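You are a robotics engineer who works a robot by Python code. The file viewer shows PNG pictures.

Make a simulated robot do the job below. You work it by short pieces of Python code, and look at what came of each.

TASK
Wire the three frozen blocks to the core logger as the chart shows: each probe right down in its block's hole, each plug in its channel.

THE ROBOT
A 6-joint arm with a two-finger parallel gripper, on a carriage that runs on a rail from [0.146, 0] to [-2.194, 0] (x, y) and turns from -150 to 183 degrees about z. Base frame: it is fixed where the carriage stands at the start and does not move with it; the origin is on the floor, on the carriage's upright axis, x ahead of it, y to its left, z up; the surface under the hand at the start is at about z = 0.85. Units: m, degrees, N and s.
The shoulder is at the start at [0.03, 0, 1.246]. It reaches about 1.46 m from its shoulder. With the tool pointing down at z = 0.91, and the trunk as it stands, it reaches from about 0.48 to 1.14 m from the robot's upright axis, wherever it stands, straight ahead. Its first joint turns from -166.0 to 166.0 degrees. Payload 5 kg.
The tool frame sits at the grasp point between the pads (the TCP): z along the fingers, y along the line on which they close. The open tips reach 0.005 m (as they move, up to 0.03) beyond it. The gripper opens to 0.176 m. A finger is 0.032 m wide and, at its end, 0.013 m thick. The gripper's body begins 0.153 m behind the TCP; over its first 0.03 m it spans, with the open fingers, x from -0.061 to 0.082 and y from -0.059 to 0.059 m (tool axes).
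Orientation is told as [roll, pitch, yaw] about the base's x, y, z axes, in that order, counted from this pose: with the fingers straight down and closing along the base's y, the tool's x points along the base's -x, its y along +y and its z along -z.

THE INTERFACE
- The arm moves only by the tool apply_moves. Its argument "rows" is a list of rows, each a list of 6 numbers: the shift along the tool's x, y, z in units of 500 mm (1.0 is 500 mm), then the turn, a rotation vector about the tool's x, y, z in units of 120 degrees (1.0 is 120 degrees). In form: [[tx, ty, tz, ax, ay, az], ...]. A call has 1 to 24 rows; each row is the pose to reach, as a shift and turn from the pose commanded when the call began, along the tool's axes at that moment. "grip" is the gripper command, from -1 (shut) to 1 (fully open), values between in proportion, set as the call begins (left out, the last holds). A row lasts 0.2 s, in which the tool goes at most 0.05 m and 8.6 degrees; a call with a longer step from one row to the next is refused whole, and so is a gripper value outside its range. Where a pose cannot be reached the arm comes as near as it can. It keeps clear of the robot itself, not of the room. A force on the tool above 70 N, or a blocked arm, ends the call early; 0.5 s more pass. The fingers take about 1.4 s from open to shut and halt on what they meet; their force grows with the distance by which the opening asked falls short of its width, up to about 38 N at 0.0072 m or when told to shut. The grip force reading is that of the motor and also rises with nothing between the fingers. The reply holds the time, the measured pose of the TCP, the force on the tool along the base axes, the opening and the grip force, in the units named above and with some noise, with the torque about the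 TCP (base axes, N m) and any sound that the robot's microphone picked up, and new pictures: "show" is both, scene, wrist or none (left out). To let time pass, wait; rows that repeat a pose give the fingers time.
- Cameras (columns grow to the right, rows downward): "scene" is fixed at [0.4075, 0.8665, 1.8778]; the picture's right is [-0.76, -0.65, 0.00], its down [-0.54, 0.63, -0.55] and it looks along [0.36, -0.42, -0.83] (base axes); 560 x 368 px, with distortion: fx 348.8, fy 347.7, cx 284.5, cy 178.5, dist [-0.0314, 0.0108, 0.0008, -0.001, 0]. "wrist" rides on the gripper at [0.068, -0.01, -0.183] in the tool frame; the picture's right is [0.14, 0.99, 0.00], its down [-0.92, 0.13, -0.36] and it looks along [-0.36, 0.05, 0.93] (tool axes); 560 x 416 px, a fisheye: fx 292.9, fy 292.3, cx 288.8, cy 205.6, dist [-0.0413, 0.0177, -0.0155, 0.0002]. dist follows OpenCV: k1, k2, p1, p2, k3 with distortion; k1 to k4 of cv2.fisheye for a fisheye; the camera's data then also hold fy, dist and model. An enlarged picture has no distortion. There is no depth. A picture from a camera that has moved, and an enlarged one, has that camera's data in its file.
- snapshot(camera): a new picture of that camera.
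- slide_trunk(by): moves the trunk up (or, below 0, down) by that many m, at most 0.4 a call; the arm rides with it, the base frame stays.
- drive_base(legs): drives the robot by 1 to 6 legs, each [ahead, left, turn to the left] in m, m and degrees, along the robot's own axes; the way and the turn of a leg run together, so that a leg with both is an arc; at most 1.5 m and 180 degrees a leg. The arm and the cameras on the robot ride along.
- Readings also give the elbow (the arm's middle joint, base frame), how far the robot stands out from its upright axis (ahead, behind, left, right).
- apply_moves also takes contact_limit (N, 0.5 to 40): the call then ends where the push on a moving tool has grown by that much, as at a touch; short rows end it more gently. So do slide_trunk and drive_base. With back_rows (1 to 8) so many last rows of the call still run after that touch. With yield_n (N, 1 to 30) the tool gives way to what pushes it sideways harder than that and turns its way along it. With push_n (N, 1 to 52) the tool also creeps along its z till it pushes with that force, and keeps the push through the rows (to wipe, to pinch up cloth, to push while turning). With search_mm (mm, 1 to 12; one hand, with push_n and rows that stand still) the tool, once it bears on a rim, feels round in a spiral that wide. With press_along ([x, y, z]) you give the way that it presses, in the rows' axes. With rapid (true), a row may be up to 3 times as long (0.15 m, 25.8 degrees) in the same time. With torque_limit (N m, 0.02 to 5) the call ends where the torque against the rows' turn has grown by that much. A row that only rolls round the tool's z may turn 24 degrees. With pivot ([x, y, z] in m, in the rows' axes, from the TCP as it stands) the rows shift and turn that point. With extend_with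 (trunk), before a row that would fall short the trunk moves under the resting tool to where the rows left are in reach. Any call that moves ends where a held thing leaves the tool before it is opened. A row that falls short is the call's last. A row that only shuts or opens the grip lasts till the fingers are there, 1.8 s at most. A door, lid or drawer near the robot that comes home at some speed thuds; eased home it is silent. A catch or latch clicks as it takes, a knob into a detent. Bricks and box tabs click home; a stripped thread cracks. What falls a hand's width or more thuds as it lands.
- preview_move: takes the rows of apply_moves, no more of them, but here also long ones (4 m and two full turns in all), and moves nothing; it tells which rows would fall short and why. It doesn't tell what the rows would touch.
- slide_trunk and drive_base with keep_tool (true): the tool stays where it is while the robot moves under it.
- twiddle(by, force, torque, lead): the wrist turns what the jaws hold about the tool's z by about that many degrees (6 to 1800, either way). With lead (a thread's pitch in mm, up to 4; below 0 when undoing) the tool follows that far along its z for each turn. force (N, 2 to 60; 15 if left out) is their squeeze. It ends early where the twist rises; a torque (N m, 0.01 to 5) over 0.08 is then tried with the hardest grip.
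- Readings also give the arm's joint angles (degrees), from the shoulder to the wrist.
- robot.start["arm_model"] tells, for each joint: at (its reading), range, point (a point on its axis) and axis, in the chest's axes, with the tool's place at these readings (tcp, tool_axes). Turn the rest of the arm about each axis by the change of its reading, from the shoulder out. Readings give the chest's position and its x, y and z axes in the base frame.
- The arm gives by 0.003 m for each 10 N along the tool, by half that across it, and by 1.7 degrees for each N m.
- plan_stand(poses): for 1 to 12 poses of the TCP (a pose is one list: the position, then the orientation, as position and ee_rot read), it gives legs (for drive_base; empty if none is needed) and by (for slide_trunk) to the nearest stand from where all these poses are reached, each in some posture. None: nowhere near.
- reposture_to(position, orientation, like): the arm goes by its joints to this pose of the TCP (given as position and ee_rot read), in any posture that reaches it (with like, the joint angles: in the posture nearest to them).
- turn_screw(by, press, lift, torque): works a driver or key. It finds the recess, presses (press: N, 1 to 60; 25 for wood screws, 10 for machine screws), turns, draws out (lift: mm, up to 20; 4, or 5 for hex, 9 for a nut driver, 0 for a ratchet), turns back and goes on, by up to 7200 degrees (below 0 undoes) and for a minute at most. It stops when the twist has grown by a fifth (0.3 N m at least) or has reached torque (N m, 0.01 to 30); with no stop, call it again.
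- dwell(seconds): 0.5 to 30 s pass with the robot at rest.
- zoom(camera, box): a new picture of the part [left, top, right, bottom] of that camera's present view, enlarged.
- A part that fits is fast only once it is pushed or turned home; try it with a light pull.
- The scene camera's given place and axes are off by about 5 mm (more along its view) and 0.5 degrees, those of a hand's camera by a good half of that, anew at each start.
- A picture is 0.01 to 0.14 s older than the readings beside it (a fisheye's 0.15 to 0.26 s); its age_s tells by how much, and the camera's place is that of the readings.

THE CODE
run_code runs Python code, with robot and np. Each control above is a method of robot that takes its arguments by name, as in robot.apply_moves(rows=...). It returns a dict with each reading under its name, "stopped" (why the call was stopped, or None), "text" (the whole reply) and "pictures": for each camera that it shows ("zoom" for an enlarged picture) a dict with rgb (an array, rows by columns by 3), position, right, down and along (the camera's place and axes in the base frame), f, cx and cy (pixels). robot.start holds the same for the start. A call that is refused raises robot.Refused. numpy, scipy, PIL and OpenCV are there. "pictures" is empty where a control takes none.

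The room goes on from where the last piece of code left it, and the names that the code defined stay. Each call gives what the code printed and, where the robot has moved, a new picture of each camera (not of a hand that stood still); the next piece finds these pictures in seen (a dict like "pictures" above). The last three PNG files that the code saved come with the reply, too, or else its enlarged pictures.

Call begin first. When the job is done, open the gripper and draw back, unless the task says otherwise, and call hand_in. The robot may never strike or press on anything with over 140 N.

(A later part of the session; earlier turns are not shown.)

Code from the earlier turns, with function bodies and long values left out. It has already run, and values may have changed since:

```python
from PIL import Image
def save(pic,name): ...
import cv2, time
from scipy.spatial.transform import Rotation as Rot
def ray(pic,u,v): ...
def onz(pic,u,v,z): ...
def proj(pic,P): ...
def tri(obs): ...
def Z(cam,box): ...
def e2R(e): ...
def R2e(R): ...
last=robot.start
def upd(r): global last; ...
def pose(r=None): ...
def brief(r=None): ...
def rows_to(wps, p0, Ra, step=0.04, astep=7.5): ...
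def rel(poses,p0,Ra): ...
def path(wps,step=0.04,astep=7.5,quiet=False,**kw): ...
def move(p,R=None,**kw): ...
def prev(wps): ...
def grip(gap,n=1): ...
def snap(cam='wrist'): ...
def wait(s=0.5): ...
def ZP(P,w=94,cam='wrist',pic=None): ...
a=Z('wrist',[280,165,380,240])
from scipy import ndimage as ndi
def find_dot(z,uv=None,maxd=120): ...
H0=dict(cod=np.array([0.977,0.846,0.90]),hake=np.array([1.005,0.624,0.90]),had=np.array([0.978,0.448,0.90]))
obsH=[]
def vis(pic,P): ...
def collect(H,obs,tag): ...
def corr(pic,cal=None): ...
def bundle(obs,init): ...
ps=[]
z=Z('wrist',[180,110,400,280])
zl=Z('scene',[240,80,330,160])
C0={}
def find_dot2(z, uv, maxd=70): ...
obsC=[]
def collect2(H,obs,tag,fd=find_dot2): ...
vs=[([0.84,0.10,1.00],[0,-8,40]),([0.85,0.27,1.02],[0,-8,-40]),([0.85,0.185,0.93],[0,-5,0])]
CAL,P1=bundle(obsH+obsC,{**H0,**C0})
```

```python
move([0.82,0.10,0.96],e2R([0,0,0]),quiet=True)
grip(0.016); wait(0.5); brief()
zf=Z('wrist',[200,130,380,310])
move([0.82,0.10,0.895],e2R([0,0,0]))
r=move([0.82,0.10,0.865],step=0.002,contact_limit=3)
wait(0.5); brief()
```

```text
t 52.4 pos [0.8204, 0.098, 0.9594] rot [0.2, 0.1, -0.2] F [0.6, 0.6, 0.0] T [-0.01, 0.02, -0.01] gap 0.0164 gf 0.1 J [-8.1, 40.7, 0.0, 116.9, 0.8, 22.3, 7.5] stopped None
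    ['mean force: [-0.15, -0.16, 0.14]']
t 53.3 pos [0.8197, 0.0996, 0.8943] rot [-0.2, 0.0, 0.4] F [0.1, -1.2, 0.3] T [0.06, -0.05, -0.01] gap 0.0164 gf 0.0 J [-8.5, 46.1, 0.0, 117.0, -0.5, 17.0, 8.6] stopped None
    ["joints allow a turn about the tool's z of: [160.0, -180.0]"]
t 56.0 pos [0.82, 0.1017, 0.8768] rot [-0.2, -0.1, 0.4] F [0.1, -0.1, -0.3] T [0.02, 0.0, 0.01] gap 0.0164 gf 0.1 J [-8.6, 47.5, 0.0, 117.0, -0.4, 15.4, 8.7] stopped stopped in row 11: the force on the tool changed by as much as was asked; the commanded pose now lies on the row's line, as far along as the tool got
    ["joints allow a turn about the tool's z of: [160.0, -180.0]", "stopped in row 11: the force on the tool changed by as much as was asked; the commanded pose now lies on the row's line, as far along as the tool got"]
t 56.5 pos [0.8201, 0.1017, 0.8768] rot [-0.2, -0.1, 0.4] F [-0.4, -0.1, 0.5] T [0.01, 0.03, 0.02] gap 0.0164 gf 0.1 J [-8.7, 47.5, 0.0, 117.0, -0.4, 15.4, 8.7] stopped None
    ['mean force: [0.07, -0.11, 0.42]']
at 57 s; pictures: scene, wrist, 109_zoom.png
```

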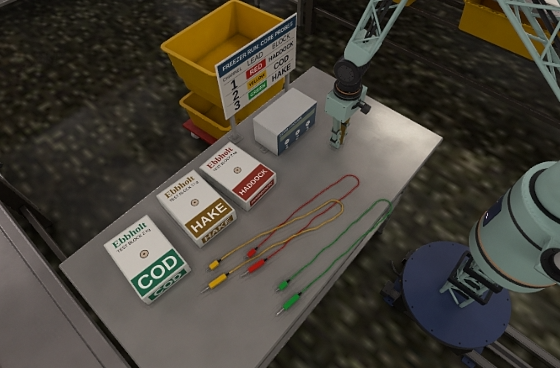

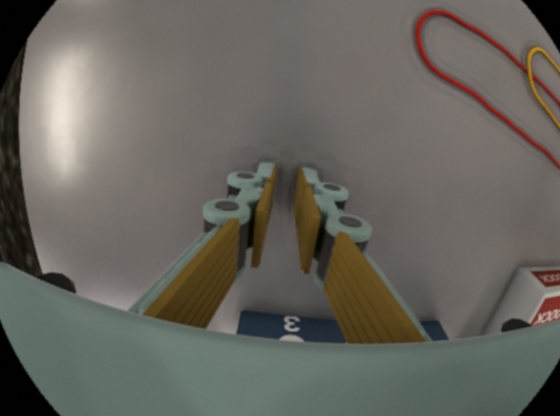

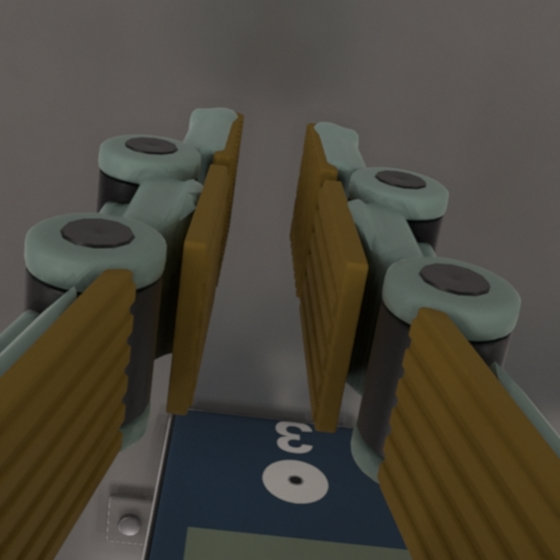

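```python
Rct=None
def cam_in_tool():
    p,R=pose(); w=snap()
    return R.T@(w['position']-p), R.T@np.stack([w['right'],w['down'],w['along']],1)
pct,Rct=cam_in_tool(); print(pct,Rct)
def tool_pic(z):
    q=dict(z); q['position']=pct; q['right'],q['down'],q['along']=Rct.T
    return corr(q)
def on_ty(z,u,v,y):
    o,d=ray(tool_pic(z),u,v); return o+d*(y-o[1])/d[1]
for uv in [(308,124),(291,237),(322,183),(345,267),(316,429)]: print(uv,on_ty(zf,*uv,0.0082))
for uv in [(243,114),(228,167),(205,248),(188,412)]: print(uv,on_ty(zf,*uv,-0.0082))
move([0.82,0.10,1.0],e2R([0,0,0]),quiet=True)
grip(0.08)
path([([0.76,0.45,1.05],e2R([0,0,-45])),([0.77,0.74,0.98],e2R([0,0,-90]))])
wait(0.5)
y1=ZP([0.765,0.76,0.858],w=130)
```

```text
[ 0.0687 -0.0098 -0.1852] [[ 0.138  -0.9231 -0.3592]
 [ 0.9905  0.1285  0.0501]
 [-0.0001 -0.3626  0.932 ]]
(308, 124) [0.0129 0.0082 0.038 ]
(291, 237) [-0.0187  0.0082  0.0334]
(322, 183) [ 0.0151  0.0082 -0.0213]
(345, 267) [ 0.0182  0.0082 -0.0713]
(316, 429) [-0.0091  0.0082 -0.0731]
(243, 114) [-0.8763 -0.0082  3.8096]
(228, 167) [ 0.1165 -0.0082 -0.3514]
(205, 248) [ 0.0914 -0.0082 -0.2463]
(188, 412) [ 0.1158 -0.0082 -0.2596]
t 63.4 pos [0.7736, 0.7401, 0.9831] rot [-0.3, -0.3, -90.5] F [-0.3, 0.4, -1.2] T [0.05, 0.0, 0.03] gap 0.08 gf 0.2 J [-49.9, 56.9, 0.0, 70.2, 0.1, 53.3, 140.3] stopped None
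    ["joints allow a turn about the tool's z of: [30.0, -310.0]"]
at 64 s; pictures: scene, wrist, 120_zoom.png
```

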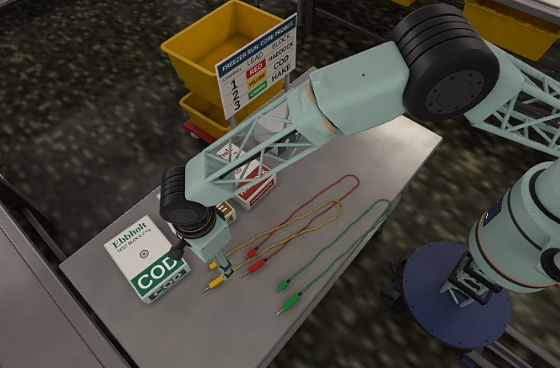

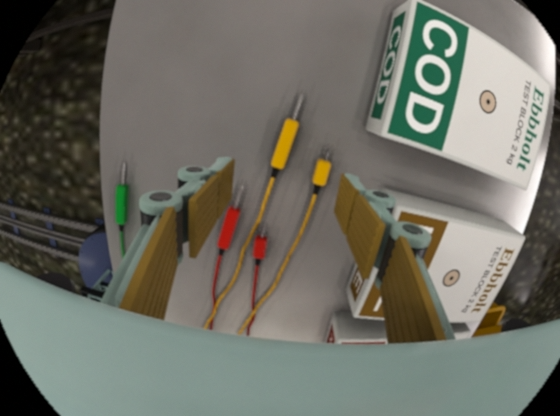

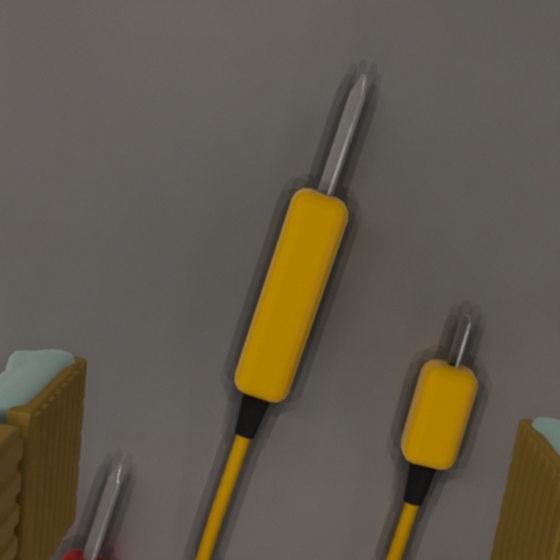

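```python
r=robot.snapshot(camera='wrist'); print(r.keys()); print(r['text'])
wait(0.5); brief(); pct,Rct=cam_in_tool(); print(pct,Rct)
q=corr(y1)
for n,uv,zz in [('tip',(365,72),.858),('front',(326,195),.858),('back',(255,398),.858),('relief',(245,435),.858),('L',(262,280),.858),('R',(320,302),.858),('ptip',(469,316),.856),('pfront',(455,365),.856),('pback',(423,466),.856),('pL',(411,400),.856),('pR',(470,420),.856)]:
    print(n,onz(q,*uv,zz))
print(tri([(q,365,72),(corr(a),473,316)]), tri([(q,245,435),(corr(a),149,208)]), tri([(q,414,503),(corr(a),75,366)]))
```

```text
dict_keys(['stopped', 'text', 'taken', 'pictures'])
taken
t 64.4 pos [0.7733, 0.7392, 0.9833] rot [-0.2, 0.3, -90.3] F [0.5, 0.6, -0.8] T [-0.03, 0.02, -0.02] gap 0.08 gf 0.1 J [-49.7, 56.6, 0.0, 70.8, 0.4, 52.5, 139.8] stopped None
    ['mean force: [0.05, 0.13, -0.15]']
[ 0.0692 -0.0084 -0.1828] [[ 0.1362 -0.9235 -0.3586]
 [ 0.9907  0.1265  0.0506]
 [-0.0013 -0.3622  0.9322]]
tip [0.7807 0.8136 0.858 ]
front [0.7753 0.7838 0.858 ]
back [0.7639 0.7295 0.858 ]
relief [0.7625 0.7189 0.858 ]
L [0.7619 0.7607 0.858 ]
R [0.7776 0.7571 0.858 ]
ptip [0.8171 0.7585 0.856 ]
pfront [0.8158 0.7452 0.856 ]
pback [0.8122 0.7162 0.856 ]
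pL [0.8058 0.7341 0.856 ]
pR [0.8226 0.7308 0.856 ]
(array([0.7806, 0.8136, 0.8587]), [3.763423870054491e-06, 3.763423870071194e-06]) (array([0.7623, 0.7191, 0.8584]), [0.00014889158580205208, 0.0001488915858018033]) (array([0.811 , 0.7062, 0.8587]), [0.00010973271187488635, 0.00010973271187478094])
at 64 s; pictures: scene, wrist
```

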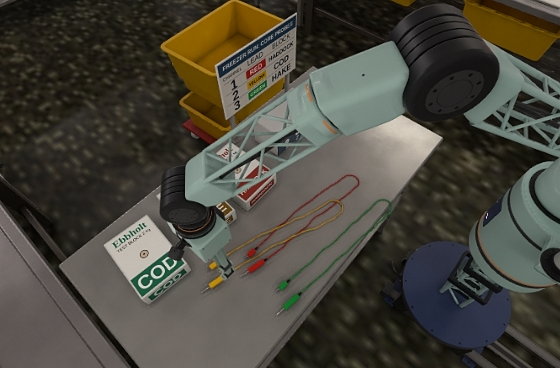

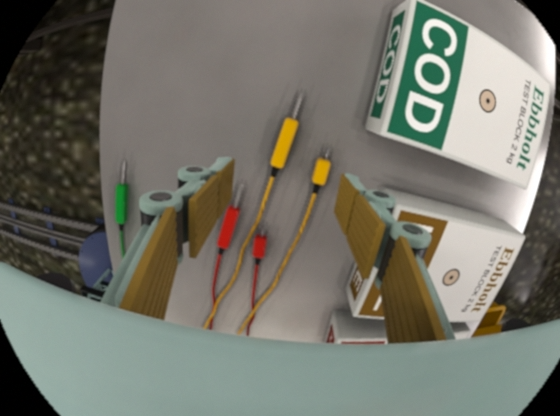

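```python
for i in range(8):
    wait(0.5); pc_,Rc_=cam_in_tool(); print(last['t'],last['position'],last['ee_rot'],last['joint angles'],snap()['position'],pc_)
r=upd(robot.apply_moves(rows=[[0]*6],show='wrist')); p,R=pose(); w=r['pictures']['wrist']; print(p,w['position'],R.T@(w['position']-p))
```

```text
64.9 [0.7733, 0.7392, 0.9833] [-0.2, 0.3, -90.3] [-49.7, 56.6, 0.0, 70.8, 0.4, 52.5, 139.8] [0.7659 0.8074 1.1665] [ 0.0691 -0.0084 -0.1828]
65.4 [0.7733, 0.7392, 0.9833] [-0.2, 0.3, -90.3] [-49.7, 56.6, 0.0, 70.8, 0.4, 52.5, 139.8] [0.7659 0.8074 1.1665] [ 0.0691 -0.0084 -0.1828]
65.9 [0.7733, 0.7392, 0.9833] [-0.2, 0.3, -90.3] [-49.7, 56.6, 0.0, 70.8, 0.4, 52.5, 139.8] [0.7659 0.8075 1.1665] [ 0.0692 -0.0084 -0.1828]
66.4 [0.7733, 0.7392, 0.9833] [-0.2, 0.3, -90.3] [-49.7, 56.6, 0.0, 70.8, 0.4, 52.5, 139.8] [0.7659 0.8074 1.1665] [ 0.0691 -0.0084 -0.1828]
66.9 [0.7733, 0.7392, 0.9833] [-0.2, 0.3, -90.3] [-49.7, 56.6, 0.0, 70.8, 0.4, 52.5, 139.8] [0.7659 0.8074 1.1665] [ 0.0691 -0.0084 -0.1828]
67.4 [0.7733, 0.7392, 0.9833] [-0.2, 0.3, -90.3] [-49.7, 56.6, 0.0, 70.8, 0.4, 52.5, 139.8] [0.7659 0.8074 1.1665] [ 0.0691 -0.0084 -0.1828]
68.0 [0.7733, 0.7392, 0.9833] [-0.2, 0.3, -90.3] [-49.7, 56.6, 0.0, 70.8, 0.4, 52.5, 139.8] [0.7659 0.8074 1.1665] [ 0.0691 -0.0084 -0.1828]
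68.5 [0.7733, 0.7392, 0.9833] [-0.2, 0.3, -90.3] [-49.7, 56.6, 0.0, 70.8, 0.4, 52.5, 139.8] [0.7659 0.8075 1.1665] [ 0.0692 -0.0084 -0.1828]
[0.7733 0.7392 0.9833] [0.7659 0.8074 1.1665] [ 0.0691 -0.0084 -0.1828]
at 69 s; pictures: scene, wrist
```

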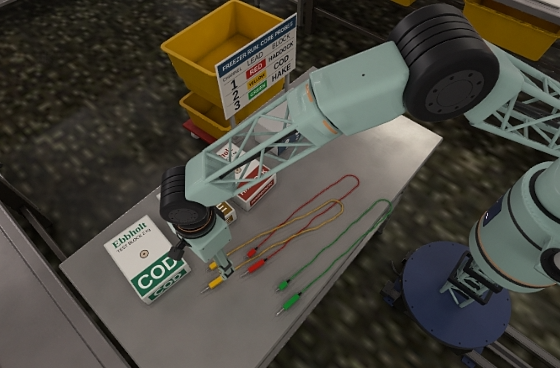

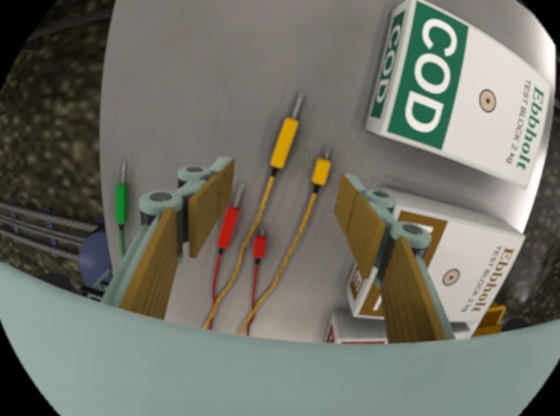

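```python
log=[]
for i in range(8):
    s=[[0,0,-0.03],[0.03,0,0],[0,0.03,0],[0,-0.03,0]][i%4]
    upd(robot.apply_moves(rows=[s+[0,0,0],[0]*6])); wait(0.7)
    w=snap(); zc_=ZP(P1['cod'],pic=w); d=find_dot(zc_,proj(corr(zc_),P1['cod']))
    p,R=pose(); pc_,Rc_=cam_in_tool()
    q=dict(zc_); q['position']=p+R@np.array([0.068,-0.01,-0.183]); q['right'],q['down'],q['along']=(R@Rct).T
    print(p,last['ee_rot'],w['position'],pc_,'cam',onz(corr(zc_),*d[1],0.911)[:2],'tcp',onz(corr(q),*d[1],0.911)[:2],d[1].round(1),zc_['cx'],zc_['cy'])
    log.append((pc_,Rc_))
```

```text
[0.7727 0.7416 0.9831] [-0.2, 0.3, -90.3] [0.7654 0.8075 1.1667] [ 0.0668 -0.0083 -0.1832] cam [0.9693 0.8508] tcp [0.9675 0.8519] [206.5 308.1] -433.5 641.9
[0.7739 0.7405 0.9851] [-0.2, 0.4, -90.3] [0.7676 0.8073 1.1674] [ 0.068  -0.0073 -0.1818] cam [0.9697 0.8502] tcp [0.9684 0.8509] [209.8 308.9] -432.4 646.9
[0.7756 0.7411 0.9854] [-0.2, 0.4, -90.4] [0.767  0.8092 1.1676] [ 0.0693 -0.0097 -0.1817] cam [0.9678 0.8517] tcp [0.9691 0.8504] [206.8 302.8] -435.2 641.3
[0.7754 0.7421 0.9848] [-0.2, 0.4, -90.4] [0.7661 0.809  1.1674] [ 0.0681 -0.0104 -0.1821] cam [0.9685 0.8508] tcp [0.97  0.851] [205.7 306. ] -434.9 639.6
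[0.7744 0.7399 0.984 ] [-0.2, 0.4, -90.4] [0.7659 0.8069 1.1677] [ 0.0682 -0.0096 -0.1832] cam [0.9699 0.8506] tcp [0.9687 0.8506] [207.2 309.1] -432.5 646.7
[0.772  0.7401 0.9849] [-0.2, 0.4, -90.4] [0.7655 0.8072 1.1677] [ 0.0683 -0.0076 -0.1823] cam [0.9697 0.8506] tcp [0.9672 0.8506] [207.4 309.1] -431.9 645.2
[0.7728 0.7411 0.9853] [-0.2, 0.4, -90.4] [0.7657 0.8079 1.1695] [ 0.068  -0.0082 -0.1837] cam [0.9692 0.851 ] tcp [0.9676 0.851 ] [205.3 306.8] -433.1 642.3
[0.7739 0.7395 0.9855] [-0.2, 0.4, -90.4] [0.7648 0.8074 1.1684] [ 0.0691 -0.0102 -0.1824] cam [0.9684 0.8517] tcp [0.9695 0.8504] [203.2 305. ] -432.9 640.4
at 82 s; pictures: scene, wrist, 180_zoom.png, 185_zoom.png, 190_zoom.png
```

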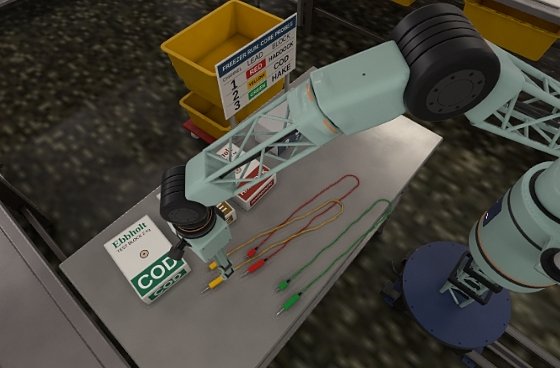

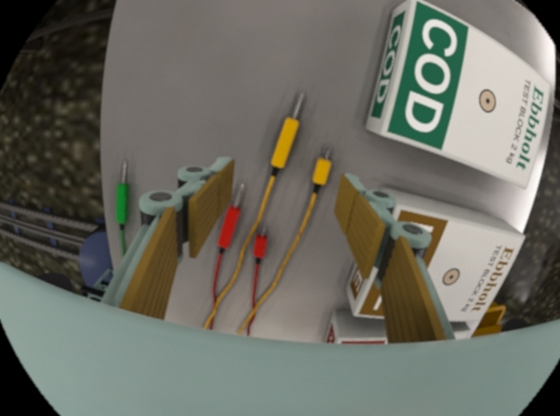

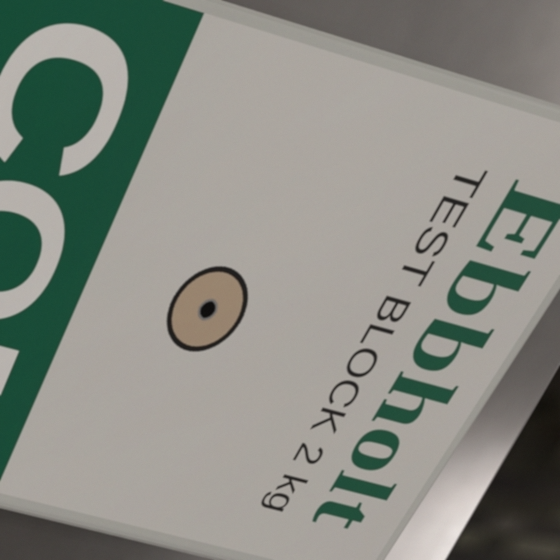

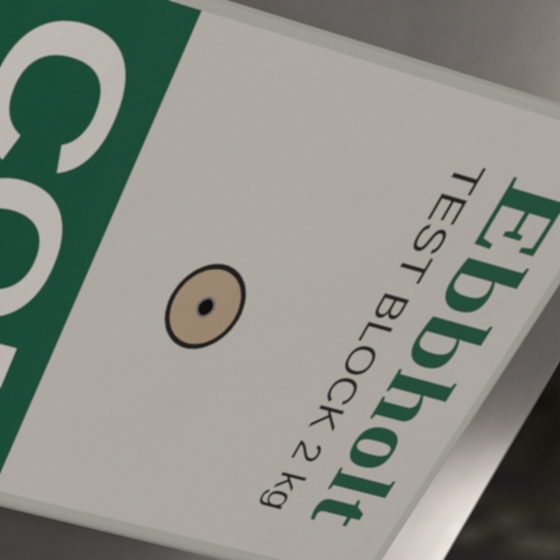

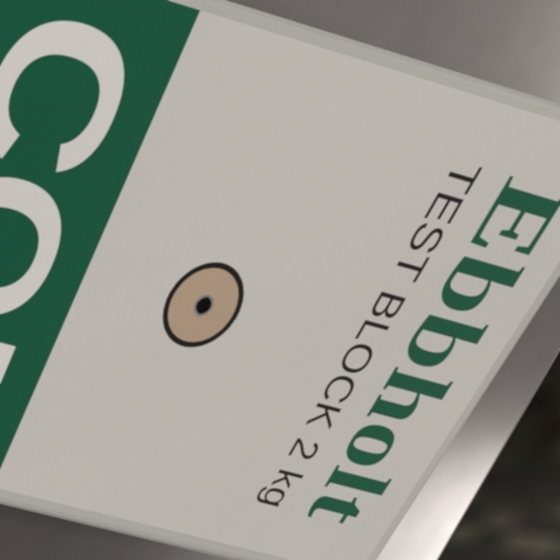

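```python
PCT=np.array([0.0682,-0.0095,-0.183]); 
RCT=Rot.from_matrix([l[1] for l in log]+[Rct]).mean().as_matrix()
def meas():
    p,R=pose(); w=snap()
    Rc=np.stack([w['right'],w['down'],w['along']],1)
    R2=Rot.from_matrix(Rc@RCT.T).as_matrix()
    return (p+w['position']-R2@PCT)/2, R2
CMD=[np.array([0.7740,0.7405,0.9847]),pose()[1]]
def resync(g=1.0):
    p,R=meas(); CMD[0]=CMD[0]+g*(p-CMD[0])
    CMD[1]=CMD[1]@Rot.from_rotvec(g*Rot.from_matrix(CMD[1].T@R).as_rotvec()).as_matrix()
def path(wps,step=0.04,astep=7.5,quiet=False,**kw):
    p0,Ra=CMD
    P=rows_to(wps,p0,Ra,step,astep)
    while P:
        n=0
        while n<min(24,len(P)) and np.degrees(Rot.from_matrix(Ra.T@P[n][1]).magnitude())<150: n+=1
        ch,P=P[:n],P[n:]
        r=upd(robot.apply_moves(rows=rel(ch,p0,Ra),**kw))
        if r['stopped']:
            resync(); break
        p0,Ra=ch[-1]; CMD[0],CMD[1]=p0,Ra
        pm,Rm=pose()
        if np.linalg.norm(pm-p0)>0.012:
            print('OFF by',pm-p0); resync(); break
    if not quiet or r['stopped']: brief(r)
    return r
def move(p,R=None,**kw):
    if R is None: R=CMD[1]
    return path([(p,R)],**kw)
def shift(d,**kw): return move(CMD[0]+np.array(d,float),**kw)
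def prev(wps):
    p0,Ra=CMD
    r=robot.preview_move(rows=rel([(np.array(p,float),R) for p,R in wps],p0,Ra))
    print(r['text']); return r
def settle(g=0.3,t=0.6):
    wait(t); p,R=meas(); e=p-CMD[0]; er=np.degrees(Rot.from_matrix(R@CMD[1].T).as_rotvec()); resync(g)
    print('settle err mm',(e*1e3).round(1),'deg',er.round(2))
ALPHA=40; TIPZ=0.0268
def probe_grasp(tip,back,alpha=ALPHA,s=0.061,clear=0.001):
    d=np.array(tip,float)-np.array(back,float); d[2]=0; d/=np.linalg.norm(d)
    hd=np.degrees(np.arctan2(d[1],d[0]))
    R=e2R([0,alpha,hd-180])
    apex=np.array(tip,float)-s*d; apex[2]=0.850+clear
    return apex-R@np.array([-0.016,0,TIPZ]),R,d
ytip=np.array([0.7806,0.8136,0.858]); yback=np.array([0.7623,0.7191,0.858])
G,RG,dY=probe_grasp(ytip,yback); print(G,R2e(RG),dY)
RI=e2R([0,ALPHA-90,0])
prev([(G+[0,0,0.05],RG),(G,RG),(G+[0,0,0.15],RG),(np.array([0.85,0.8,1.05]),e2R([0,0,-50])),(P1['cod']+[-0.02,0,0.1],RI),(P1['cod']+[-0.02,0,0.04],RI)])
grip(0.034)
move(G+[0,0,0.035],RG); settle()
y2=ZP(ytip-0.045*dY,w=150)
```

```text
[0.7681 0.7488 0.8818] [   0.       40.     -100.9597] [0.1901 0.9818 0.    ]
every row is in reach
t 84.8 pos [0.7646, 0.7489, 0.9167] rot [0.1, 39.8, -100.9] F [-0.2, 0.3, 0.3] T [-0.01, 0.0, 0.02] gap 0.0344 gf 0.0 J [-43.1, 54.8, 0.0, 101.1, 113.1, 24.1, 35.8] stopped None
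    ["joints allow a turn about the tool's z of: [140.0, -210.0]"]
settle err mm [-2.2 -1.4  0. ] deg [-0.08  0.12  0.12]
at 85 s; pictures: scene, wrist, 200_zoom.png
```

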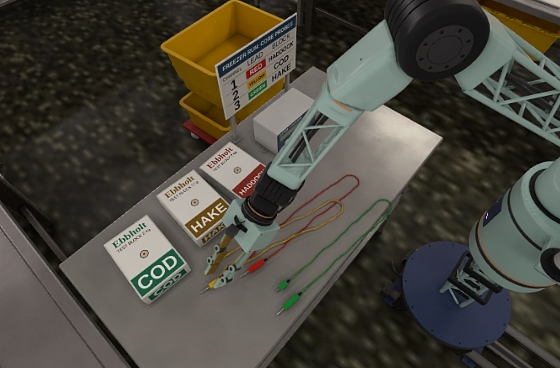

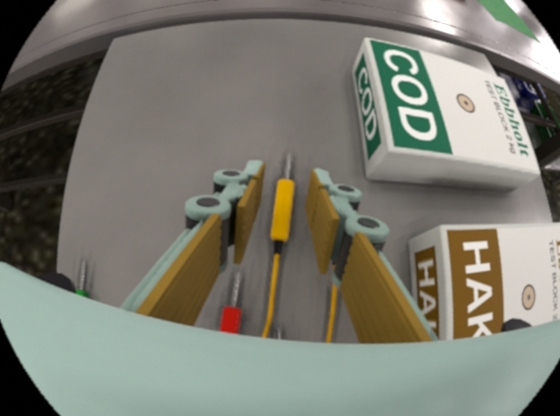

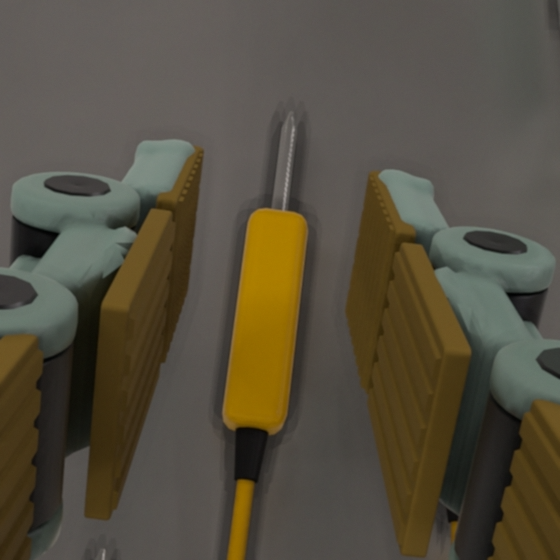

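```python
def tool_pic(z):
    q=dict(z); q['position']=PCT; q['right'],q['down'],q['along']=RCT.T
    return corr(q)
tp=tool_pic(y2)
for uv in [(203,150),(371,174),(347,312)]: print(uv,onz(tp,*uv,TIPZ))
q=corr(y2); p,R=meas()
for uv in [(292,111),(244,478)]:
    P=onz(q,*uv,0.858); print(P,R.T@(P-p))
```

```text
(203, 150) [ 0.0151 -0.0178  0.0268]
(371, 174) [0.0151 0.0168 0.0268]
(347, 312) [-0.0156  0.017   0.0268]
[0.7801 0.813  0.858 ] [0.0137 0.0018 0.0881]
[0.7611 0.7194 0.858 ] [-0.0596  0.0007  0.0269]
at 85 s; pictures: none, as the robot has not moved
```

```python
resync(0.8)
move(G+[0,0,0.008],RG,step=0.02,quiet=True)
r=move(G+[0,0,-0.004],RG,step=0.002,contact_limit=3); wait(0.5); print(meas()[0],G)
y3=ZP(ytip-0.045*dY,w=150)
```

```text
t 87.8 pos [0.769, 0.7493, 0.8828] rot [0.2, 39.9, -100.6] F [0.0, 0.6, 0.5] T [0.03, 0.03, 0.0] gap 0.0344 gf 0.0 J [-42.9, 57.6, 0.0, 100.3, 117.2, 25.1, 31.0] stopped stopped in row 6: the force on the tool changed by as much as was asked; the commanded pose now lies on the row's line, as far along as the tool got
    ["joints allow a turn about the tool's z of: [140.0, -200.0]", "stopped in row 6: the force on the tool changed by as much as was asked; the commanded pose now lies on the row's line, as far along as the tool got"]
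[0.7694 0.7496 0.8828] [0.7681 0.7488 0.8818]
at 88 s; pictures: scene, wrist, 210_zoom.png
```

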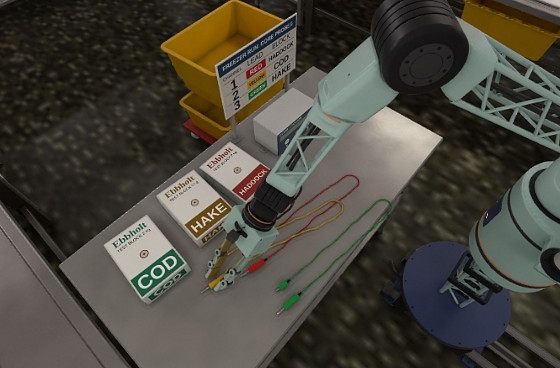

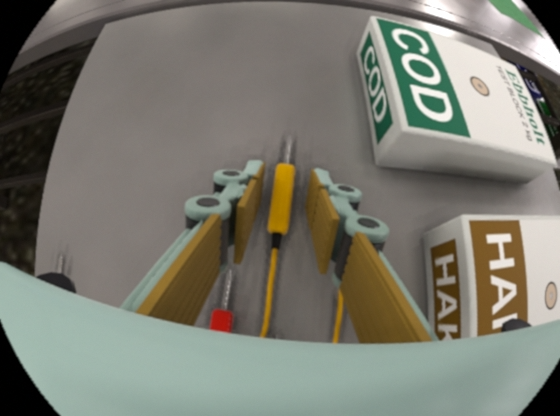

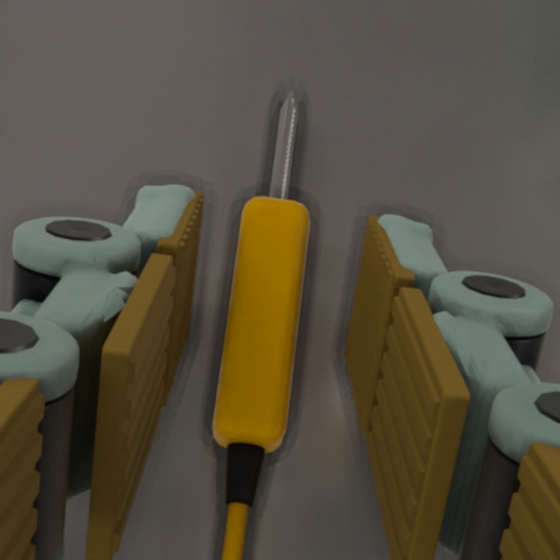

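```python
q=corr(y3); p,R=meas()
ys=[]
for uv in [(292,92),(240,503)]:
    P=onz(q,*uv,0.858); print(P,R.T@(P-p)); ys.append((R.T@(P-p))[1])
shift(CMD[1][:,1]*(np.mean(ys)+0.0005)+[0,0,0.0006],quiet=True)
upd(robot.apply_moves(rows=[[0]*6]*2,grip=-1)); wait(0.6); brief()
y4=ZP(ytip-0.045*dY,w=150)
shift([0,0,0.04],step=0.01); wait(0.6); brief()
y5=ZP(ytip-0.045*dY+[0,0,0.04],w=150)
```

```text
[0.7798 0.814  0.858 ] [ 0.0339 -0.002   0.061 ]
[0.7614 0.7203 0.858 ] [-0.0391 -0.0024 -0.0005]
t 90.4 pos [0.7682, 0.7492, 0.8828] rot [0.3, 40.0, -100.7] F [1.4, -0.7, 0.7] T [-0.02, -0.02, -0.02] gap 0.0152 gf 37.2 J [-43.0, 57.5, 0.0, 100.4, 117.6, 25.1, 30.7] stopped None
    ['mean force: [0.22, 0.35, -0.03]']
t 91.9 pos [0.7667, 0.7506, 0.9227] rot [0.5, 40.0, -100.7] F [0.1, 0.3, -0.1] T [-0.04, -0.02, -0.01] gap 0.0 gf 25.7 J [-43.1, 54.5, 0.0, 101.1, 113.0, 24.1, 35.8] stopped None
    ["joints allow a turn about the tool's z of: [130.0, -210.0]"]
t 92.5 pos [0.7688, 0.7503, 0.9221] rot [0.3, 39.9, -100.6] F [0.4, -0.2, -0.1] T [-0.02, -0.05, 0.02] gap 0.0 gf 25.6 J [-43.1, 54.5, 0.0, 101.2, 113.0, 24.1, 35.8] stopped None
    ['mean force: [0.32, -0.09, 0.11]']
at 92 s; pictures: scene, wrist, 217_zoom.png, 221_zoom.png
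```

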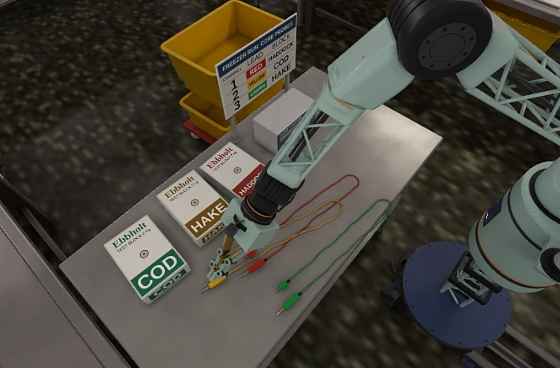

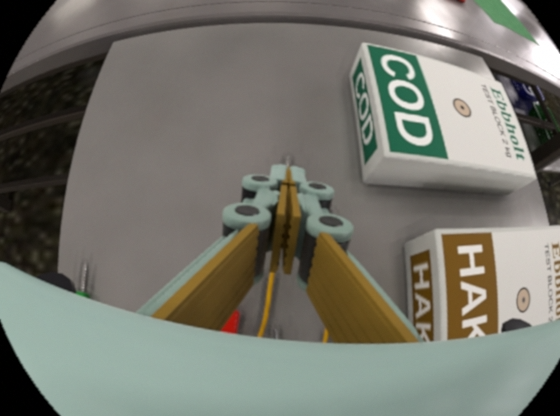

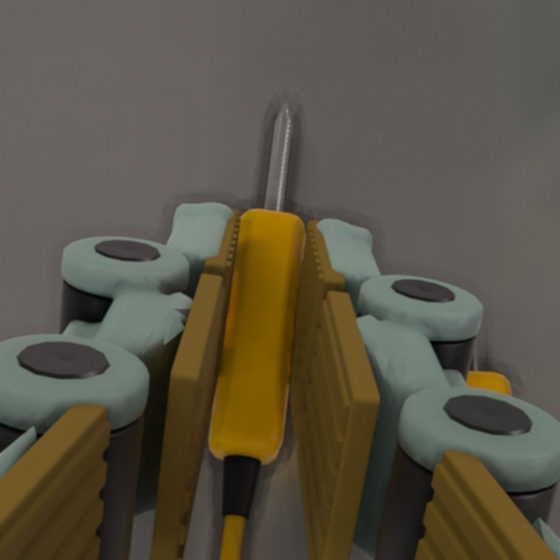

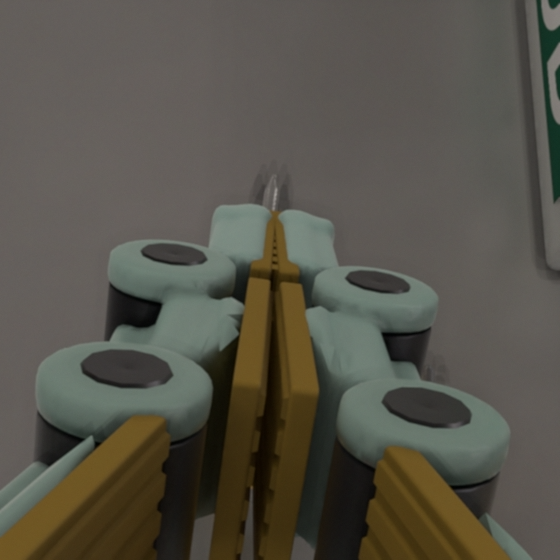

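```python
for nm,z_,uvs in [('y3',y3,[(203,193),(371,217),(347,355)]),('y4',y4,[(238,212),(310,221)]),('y5',y5,[(275,212)])]:
    tp=tool_pic(z_)
    for uv in uvs: 
        o,d=ray(tp,*uv); print(nm,uv,'z fixed',onz(tp,*uv,TIPZ),'x fixed',o+d*(0.0155-o[0])/d[0])
grip(0.034); wait(0.5); brief()
y6=ZP(ytip-0.045*dY,w=150)
s1=ZP(G,w=70,cam='scene')
```

```text
y3 (203, 193) z fixed [ 0.0155 -0.018   0.0268] x fixed [ 0.0155 -0.018   0.027 ]
y3 (371, 217) z fixed [0.0155 0.0168 0.0268] x fixed [0.0155 0.0168 0.0268]
y3 (347, 355) z fixed [-0.0154  0.017   0.0268] x fixed [ 0.0155  0.0068 -0.0535]
y4 (238, 212) z fixed [ 0.015  -0.0083  0.0268] x fixed [ 0.0155 -0.0083  0.0246]
y4 (310, 221) z fixed [0.0152 0.0066 0.0268] x fixed [0.0155 0.0065 0.0256]
y5 (275, 212) z fixed [ 0.0148 -0.0006  0.0268] x fixed [ 0.0155 -0.0007  0.0239]
t 93.7 pos [0.7688, 0.7503, 0.9221] rot [0.3, 39.9, -100.6] F [0.7, 0.7, -0.2] T [0.01, 0.03, -0.03] gap 0.0339 gf 0.0 J [-43.1, 54.5, 0.0, 101.2, 113.0, 24.1, 35.8] stopped None
    ['mean force: [-0.31, 0.28, -0.01]']
at 94 s; pictures: scene, wrist, 226_zoom.png, 228_zoom.png
```

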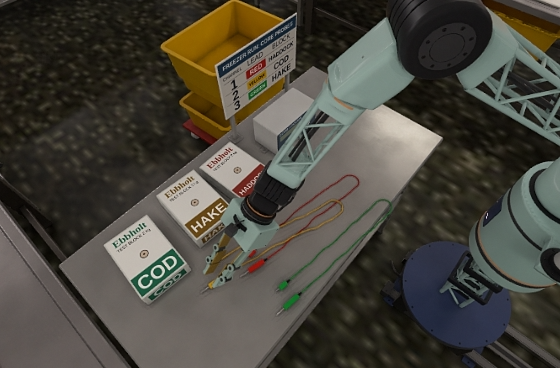

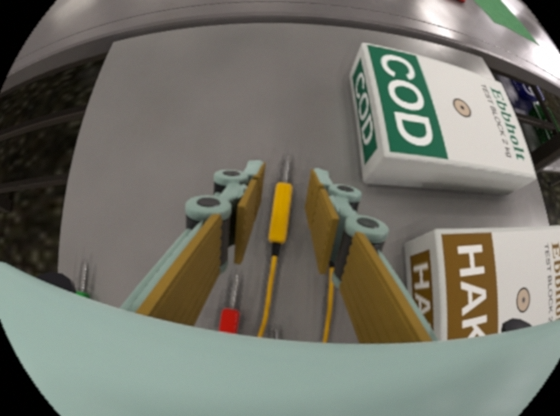

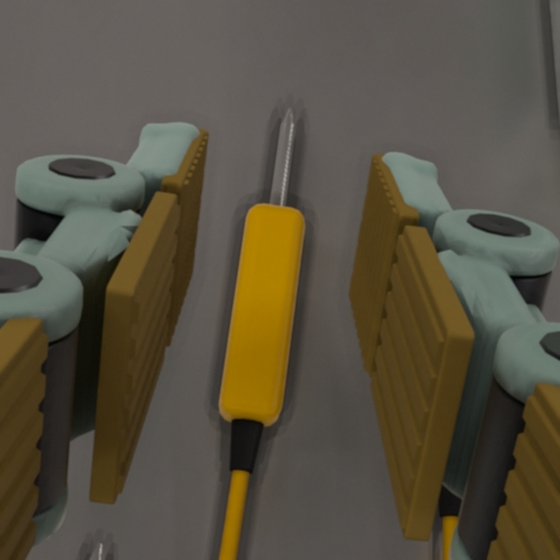

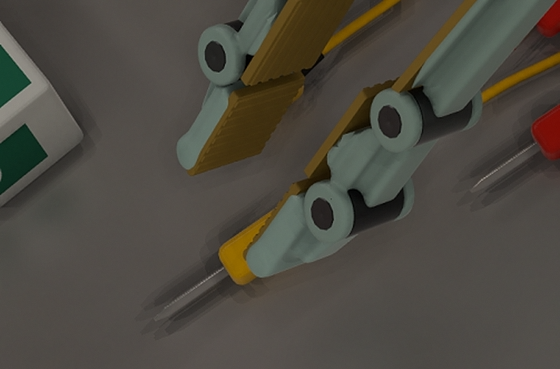

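```python
q=corr(y6)
ytip=onz(q,292,107,0.8585); yback=onz(q,241,469,0.8585); print(ytip,yback)
ALPHA=27
G,RG,dY=probe_grasp(ytip,yback,alpha=ALPHA,s=0.066,clear=0.0); print(G,R2e(RG),dY)
RI=e2R([0,ALPHA-90,0])
prev([(G+[0,0,0.05],RG),(G,RG),(G+[0,0,0.15],RG),(np.array([0.85,0.8,1.05]),e2R([0,0,-50])),(P1['cod']+[-0.02,0,0.1],RI),(P1['cod']+[-0.02,0,0.04],RI)])
grip(0.025)
move(G+[0,0,0.022],RG); settle(0.5)
y2=ZP(ytip-0.045*dY,w=150)
```

```text
[0.7804 0.8143 0.8585] [0.7607 0.7209 0.8585]
[0.7672 0.7518 0.8811] [   0.       27.     -101.9393] [0.2069 0.9784 0.    ]
every row is in reach
t 95.5 pos [0.7669, 0.7536, 0.9014] rot [0.0, 27.0, -102.0] F [0.9, -1.0, 1.2] T [-0.02, 0.0, 0.02] gap 0.0247 gf 0.2 J [-45.9, 55.5, 0.0, 93.3, 61.4, 16.0, 90.5] stopped None
    ["joints allow a turn about the tool's z of: [80.0, -260.0]"]
settle err mm [-0.6  1.6 -1.9] deg [ 0.16  0.03 -0.17]
at 96 s; pictures: scene, wrist, 237_zoom.png
```

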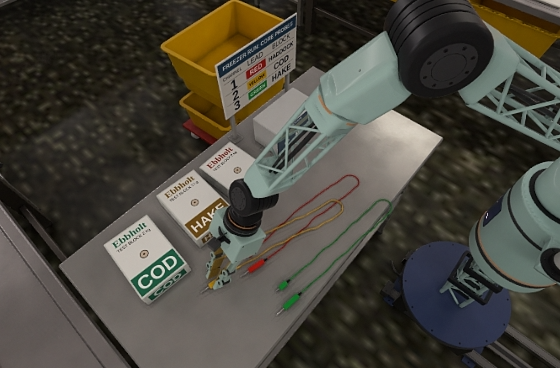

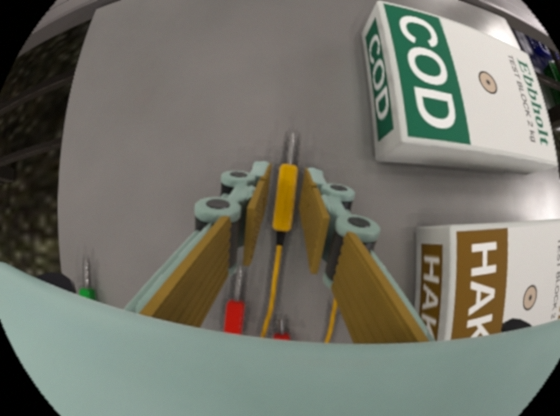

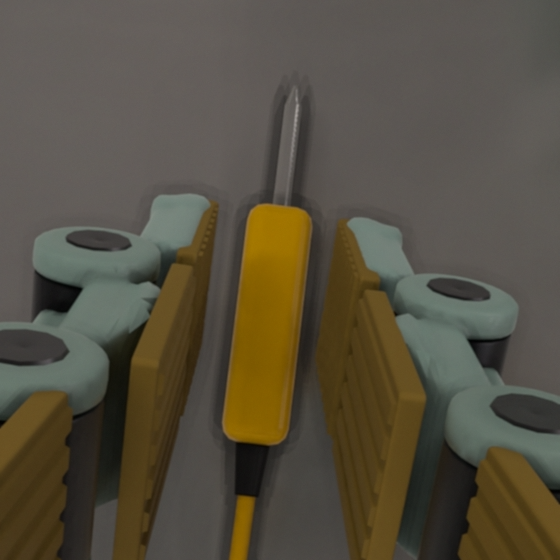

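```python
def lateral(z,uvs,zz=0.8585):
    q=corr(z); Rc=np.stack([z['right'],z['down'],z['along']],1); R=Rc@RCT.T; p=z['position']-R@PCT
    out=[R.T@(onz(q,*uv,zz)-p) for uv in uvs]; print(out); return np.array(out)
o=lateral(y2,[(295,86),(247,494)])
shift(CMD[1][:,1]*(o[:,1].mean()+0.0006)+[0,0,-0.012],quiet=True,step=0.01)
r=shift([0,0,-0.016],step=0.0015,contact_limit=4); wait(0.5); print(meas()[0],G)
upd(robot.apply_moves(rows=[[0]*6]*2,grip=-1)); wait(0.6); brief()
y4=ZP(ytip-0.045*dY,w=150)
s1=ZP(G+[0,0.01,-0.015],w=60,cam='scene')
for i in range(4):
    shift([0,0,0.002],step=0.001,quiet=True); print(last['position'],last['finger_gap'],last['grasp_force'],last['contact_force'])
    if last['finger_gap']<0.012: break
wait(0.5); brief()
y5=ZP(ytip-0.045*dY+[0,0,0.008],w=150)
```

```text
[array([0.036 , 0.0004, 0.0663]), array([-0.0485,  0.0014,  0.0229])]
t 99.0 pos [0.7674, 0.7528, 0.8826] rot [0.1, 27.0, -102.0] F [-0.1, 0.1, -0.6] T [0.03, -0.02, 0.02] gap 0.0247 gf 0.0 J [-45.8, 56.8, 0.0, 93.1, 64.8, 15.5, 86.9] stopped stopped in row 8: the force on the tool changed by as much as was asked; the commanded pose now lies on the row's line, as far along as the tool got
    ["joints allow a turn about the tool's z of: [80.0, -260.0]", "stopped in row 8: the force on the tool changed by as much as was asked; the commanded pose now lies on the row's line, as far along as the tool got"]
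[0.768  0.753  0.8828] [0.7672 0.7518 0.8811]
t 101.0 pos [0.7674, 0.7529, 0.8826] rot [0.1, 27.0, -102.0] F [0.2, 0.5, 0.0] T [0.01, 0.01, -0.02] gap 0.0146 gf 37.3 J [-45.8, 56.8, 0.0, 93.1, 64.8, 15.4, 86.9] stopped None
    ['mean force: [0.16, -0.1, -0.08]']
[0.7666, 0.7538, 0.8842] 0.0146 37.7 [0.1, 0.4, 0.0]
[0.769, 0.7532, 0.8872] 0.0146 38.0 [0.0, -0.4, -0.8]
[0.7681, 0.7543, 0.888] 0.0146 37.4 [0.5, 0.0, -0.6]
[0.7685, 0.7525, 0.8908] 0.0146 38.2 [0.6, 0.2, 0.7]
t 105.0 pos [0.7685, 0.7525, 0.8906] rot [0.1, 27.0, -102.0] F [-0.5, -0.4, -0.1] T [0.04, 0.02, -0.03] gap 0.0146 gf 37.5 J [-45.8, 56.3, 0.0, 93.1, 63.2, 15.7, 88.5] stopped None
    ['mean force: [-0.04, 0.26, -0.03]']
at 105 s; pictures: scene, wrist, 247_zoom.png, 249_zoom.png, 256_zoom.png
```

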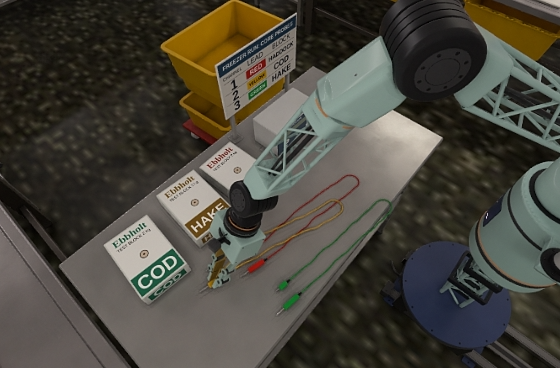

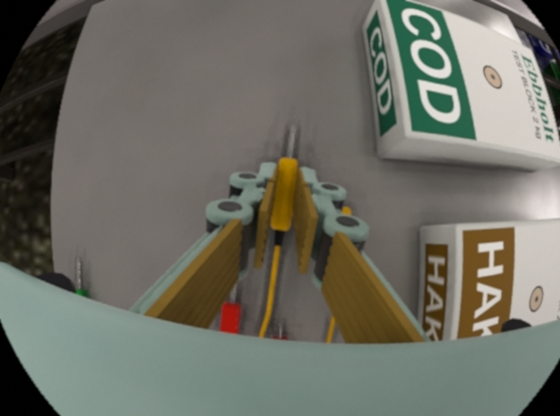

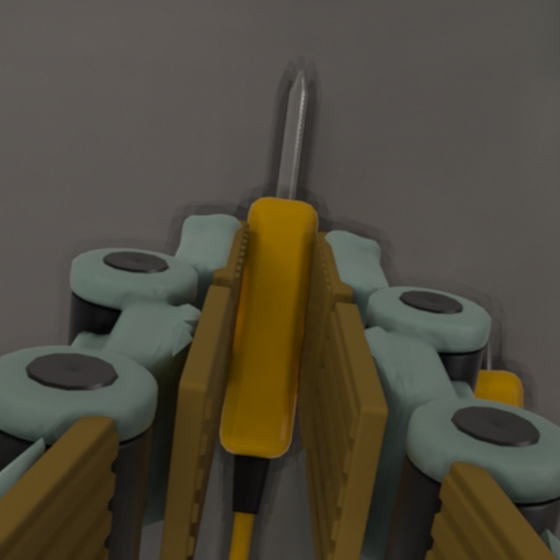

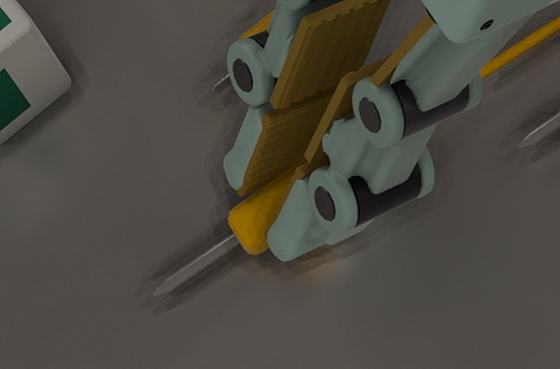

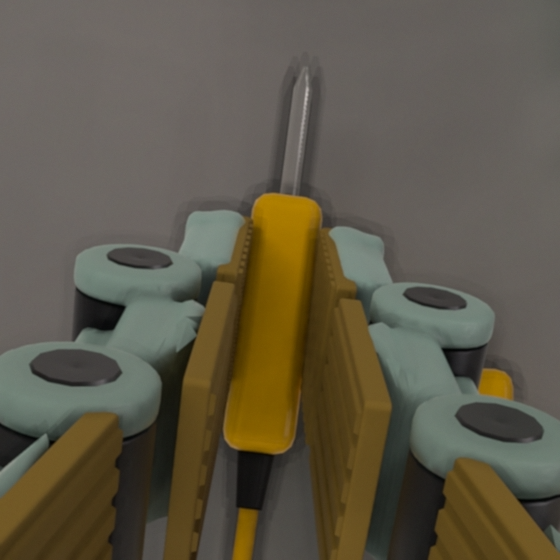

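```python
BOX=[228,110,348,230]
def ZT(): return Z('wrist',BOX)
def yellow_mask(z,col='y'):
    hsv=cv2.cvtColor(z['rgb'],cv2.COLOR_RGB2HSV).astype(int)
    h,s,v=hsv[...,0],hsv[...,1],hsv[...,2]
    return (s>200)&(v>130)&(h>15)&(h<30)
t0=ZT()
shift([0,0,0.03],step=0.005); wait(2); brief()
t1=ZT()
shift([0,0,0.04],step=0.008); wait(2); brief()
t2=ZT()
Image.fromarray(np.hstack([t['rgb'][:,140:420] for t in (t0,t1,t2)])).save('a.png')
```

```text
t 106.8 pos [0.7687, 0.7534, 0.9199] rot [0.1, 27.0, -102.0] F [0.8, 0.3, -0.5] T [-0.03, -0.01, -0.05] gap 0.0146 gf 38.0 J [-45.8, 54.2, 0.0, 93.4, 57.5, 16.6, 94.4] stopped None
    ["joints allow a turn about the tool's z of: [80.0, -270.0]"]
t 108.8 pos [0.7686, 0.7532, 0.9204] rot [0.1, 27.0, -102.0] F [0.3, -0.8, 0.0] T [-0.02, -0.05, 0.01] gap 0.0146 gf 37.6 J [-45.8, 54.2, 0.0, 93.4, 57.7, 16.6, 94.3] stopped None
    ['mean force: [0.03, 0.0, -0.33]']
t 110.4 pos [0.7676, 0.7522, 0.9617] rot [0.1, 27.0, -101.9] F [-0.2, -0.3, -0.6] T [-0.03, 0.04, 0.01] gap 0.0146 gf 37.4 J [-45.8, 51.4, 0.0, 93.5, 50.5, 18.2, 101.7] stopped None
    ["joints allow a turn about the tool's z of: [70.0, -270.0]"]
t 112.4 pos [0.7677, 0.7521, 0.9617] rot [0.1, 27.0, -102.0] F [0.0, 0.5, -0.6] T [0.04, -0.01, 0.02] gap 0.0146 gf 37.7 J [-45.8, 51.4, 0.0, 93.5, 50.7, 18.2, 101.6] stopped None
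    ['mean force: [0.09, -0.09, -0.29]']
at 112 s; pictures: scene, wrist, a.png
```

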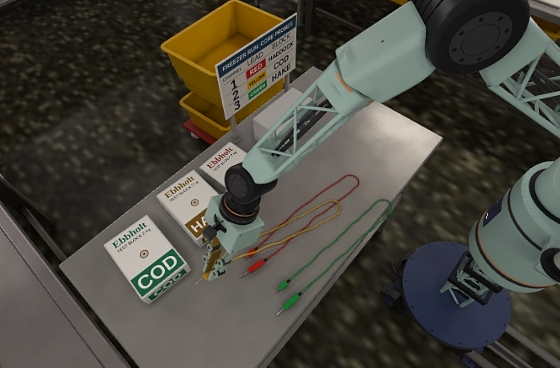

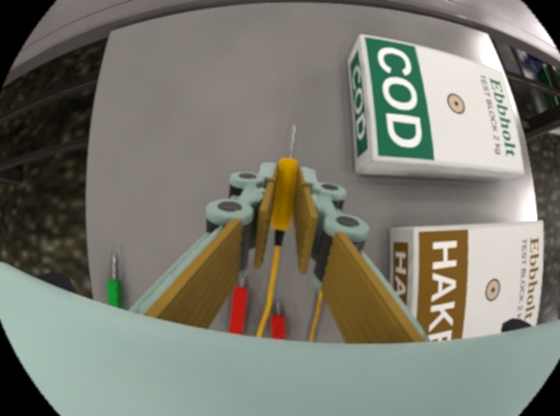

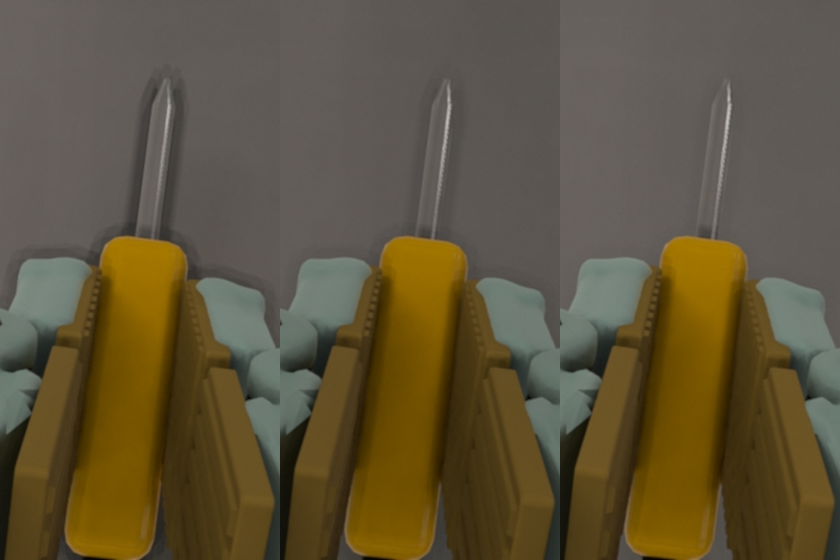

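```python
def in_tool(z,uv,h,alpha):
    # point on the probe's axis, h below the TCP at the grasp
    o,d=ray(tool_pic(z),*uv); up=np.array([np.sin(np.radians(alpha)),0,-np.cos(np.radians(alpha))])
    return o+d*(-h-o@up)/(d@up)
tipT=in_tool(y4,(302,71),0.8827-0.8585,27); backT=in_tool(y4,(245,511),0.8827-0.8585,27)
dT=(tipT-backT); print(tipT,backT,np.linalg.norm(dT)); dT/=np.linalg.norm(dT); print(dT, in_tool(t2,(307,79),0.0242,27))
def align(R,dT,target):
    a=R@dT; ax=np.cross(a,target); ang=np.arctan2(np.linalg.norm(ax),a@target)
    return Rot.from_rotvec(ax/np.linalg.norm(ax)*ang).as_matrix()@R
RI=align(e2R([0,-63,0]),dT,np.array([0,0,-1.])); print(R2e(RI))
hole=np.array([0.9695,0.8495,0.911])
hov=hole+[0,0,0.04]-RI@tipT
wps=[(np.array([0.78,0.76,1.01]),e2R([0,10,-95])),(np.array([0.82,0.78,1.03]),e2R([0,-12,-65])),(np.array([0.88,0.82,1.03]),e2R([0,-38,-25])),(hov,RI)]
r=prev(wps)
if 'every row' in r['text']:
    for w_ in wps:
        r=path([w_],step=0.02,astep=5)
        if r['stopped']: break
    settle(0.5)
    t3=ZT(); s1=ZP(hole+[-0.03,0,0.05],w=110,cam='scene')
```

```text
[ 0.0445 -0.0006  0.0498] [-0.0402 -0.0006  0.0067] 0.09506136823719943
[0.891  0.0007 0.454 ] [ 0.0445 -0.0006  0.0498]
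[ -0.0821 -63.       0.0731]
every row is in reach
t 113.6 pos [0.7795, 0.7605, 1.0107] rot [-0.1, 9.6, -94.8] F [-0.1, 0.0, -1.0] T [-0.02, 0.04, 0.0] gap 0.0146 gf 37.5 J [-48.4, 53.3, 0.0, 75.4, 8.2, 43.9, 137.7] stopped None
    ["joints allow a turn about the tool's z of: [30.0, -310.0]"]
t 115.8 pos [0.8195, 0.7808, 1.0297] rot [-0.2, -12.6, -64.8] F [1.3, -0.4, -1.4] T [-0.04, 0.04, -0.06] gap 0.0146 gf 37.9 J [-52.9, 64.8, 0.0, 46.3, -11.5, 75.3, 121.3] stopped None
    ["joints allow a turn about the tool's z of: [50.0, -290.0]"]
t 118.4 pos [0.8792, 0.8211, 1.0287] rot [-0.6, -38.4, -24.5] F [0.4, 0.3, -0.7] T [0.01, 0.02, 0.02] gap 0.0155 gf 37.6 J [-59.1, 67.5, 0.0, 48.3, -42.3, 66.8, 102.0] stopped None
    ["joints allow a turn about the tool's z of: [70.0, -270.0]"]
t 120.5 pos [0.9451, 0.8507, 1.0122] rot [-0.2, -63.1, 0.6] F [-0.5, -0.4, 0.4] T [0.0, -0.01, 0.02] gap 0.015 gf 37.3 J [-59.6, 67.1, 0.0, 66.9, -89.3, 50.1, 126.0] stopped None
    ["joints allow a turn about the tool's z of: [40.0, -290.0]"]
settle err mm [-0.1  0.1 -0.9] deg [-0.15  0.15  0.13]
at 121 s; pictures: scene, wrist, 274_zoom.png, 276_zoom.png
```

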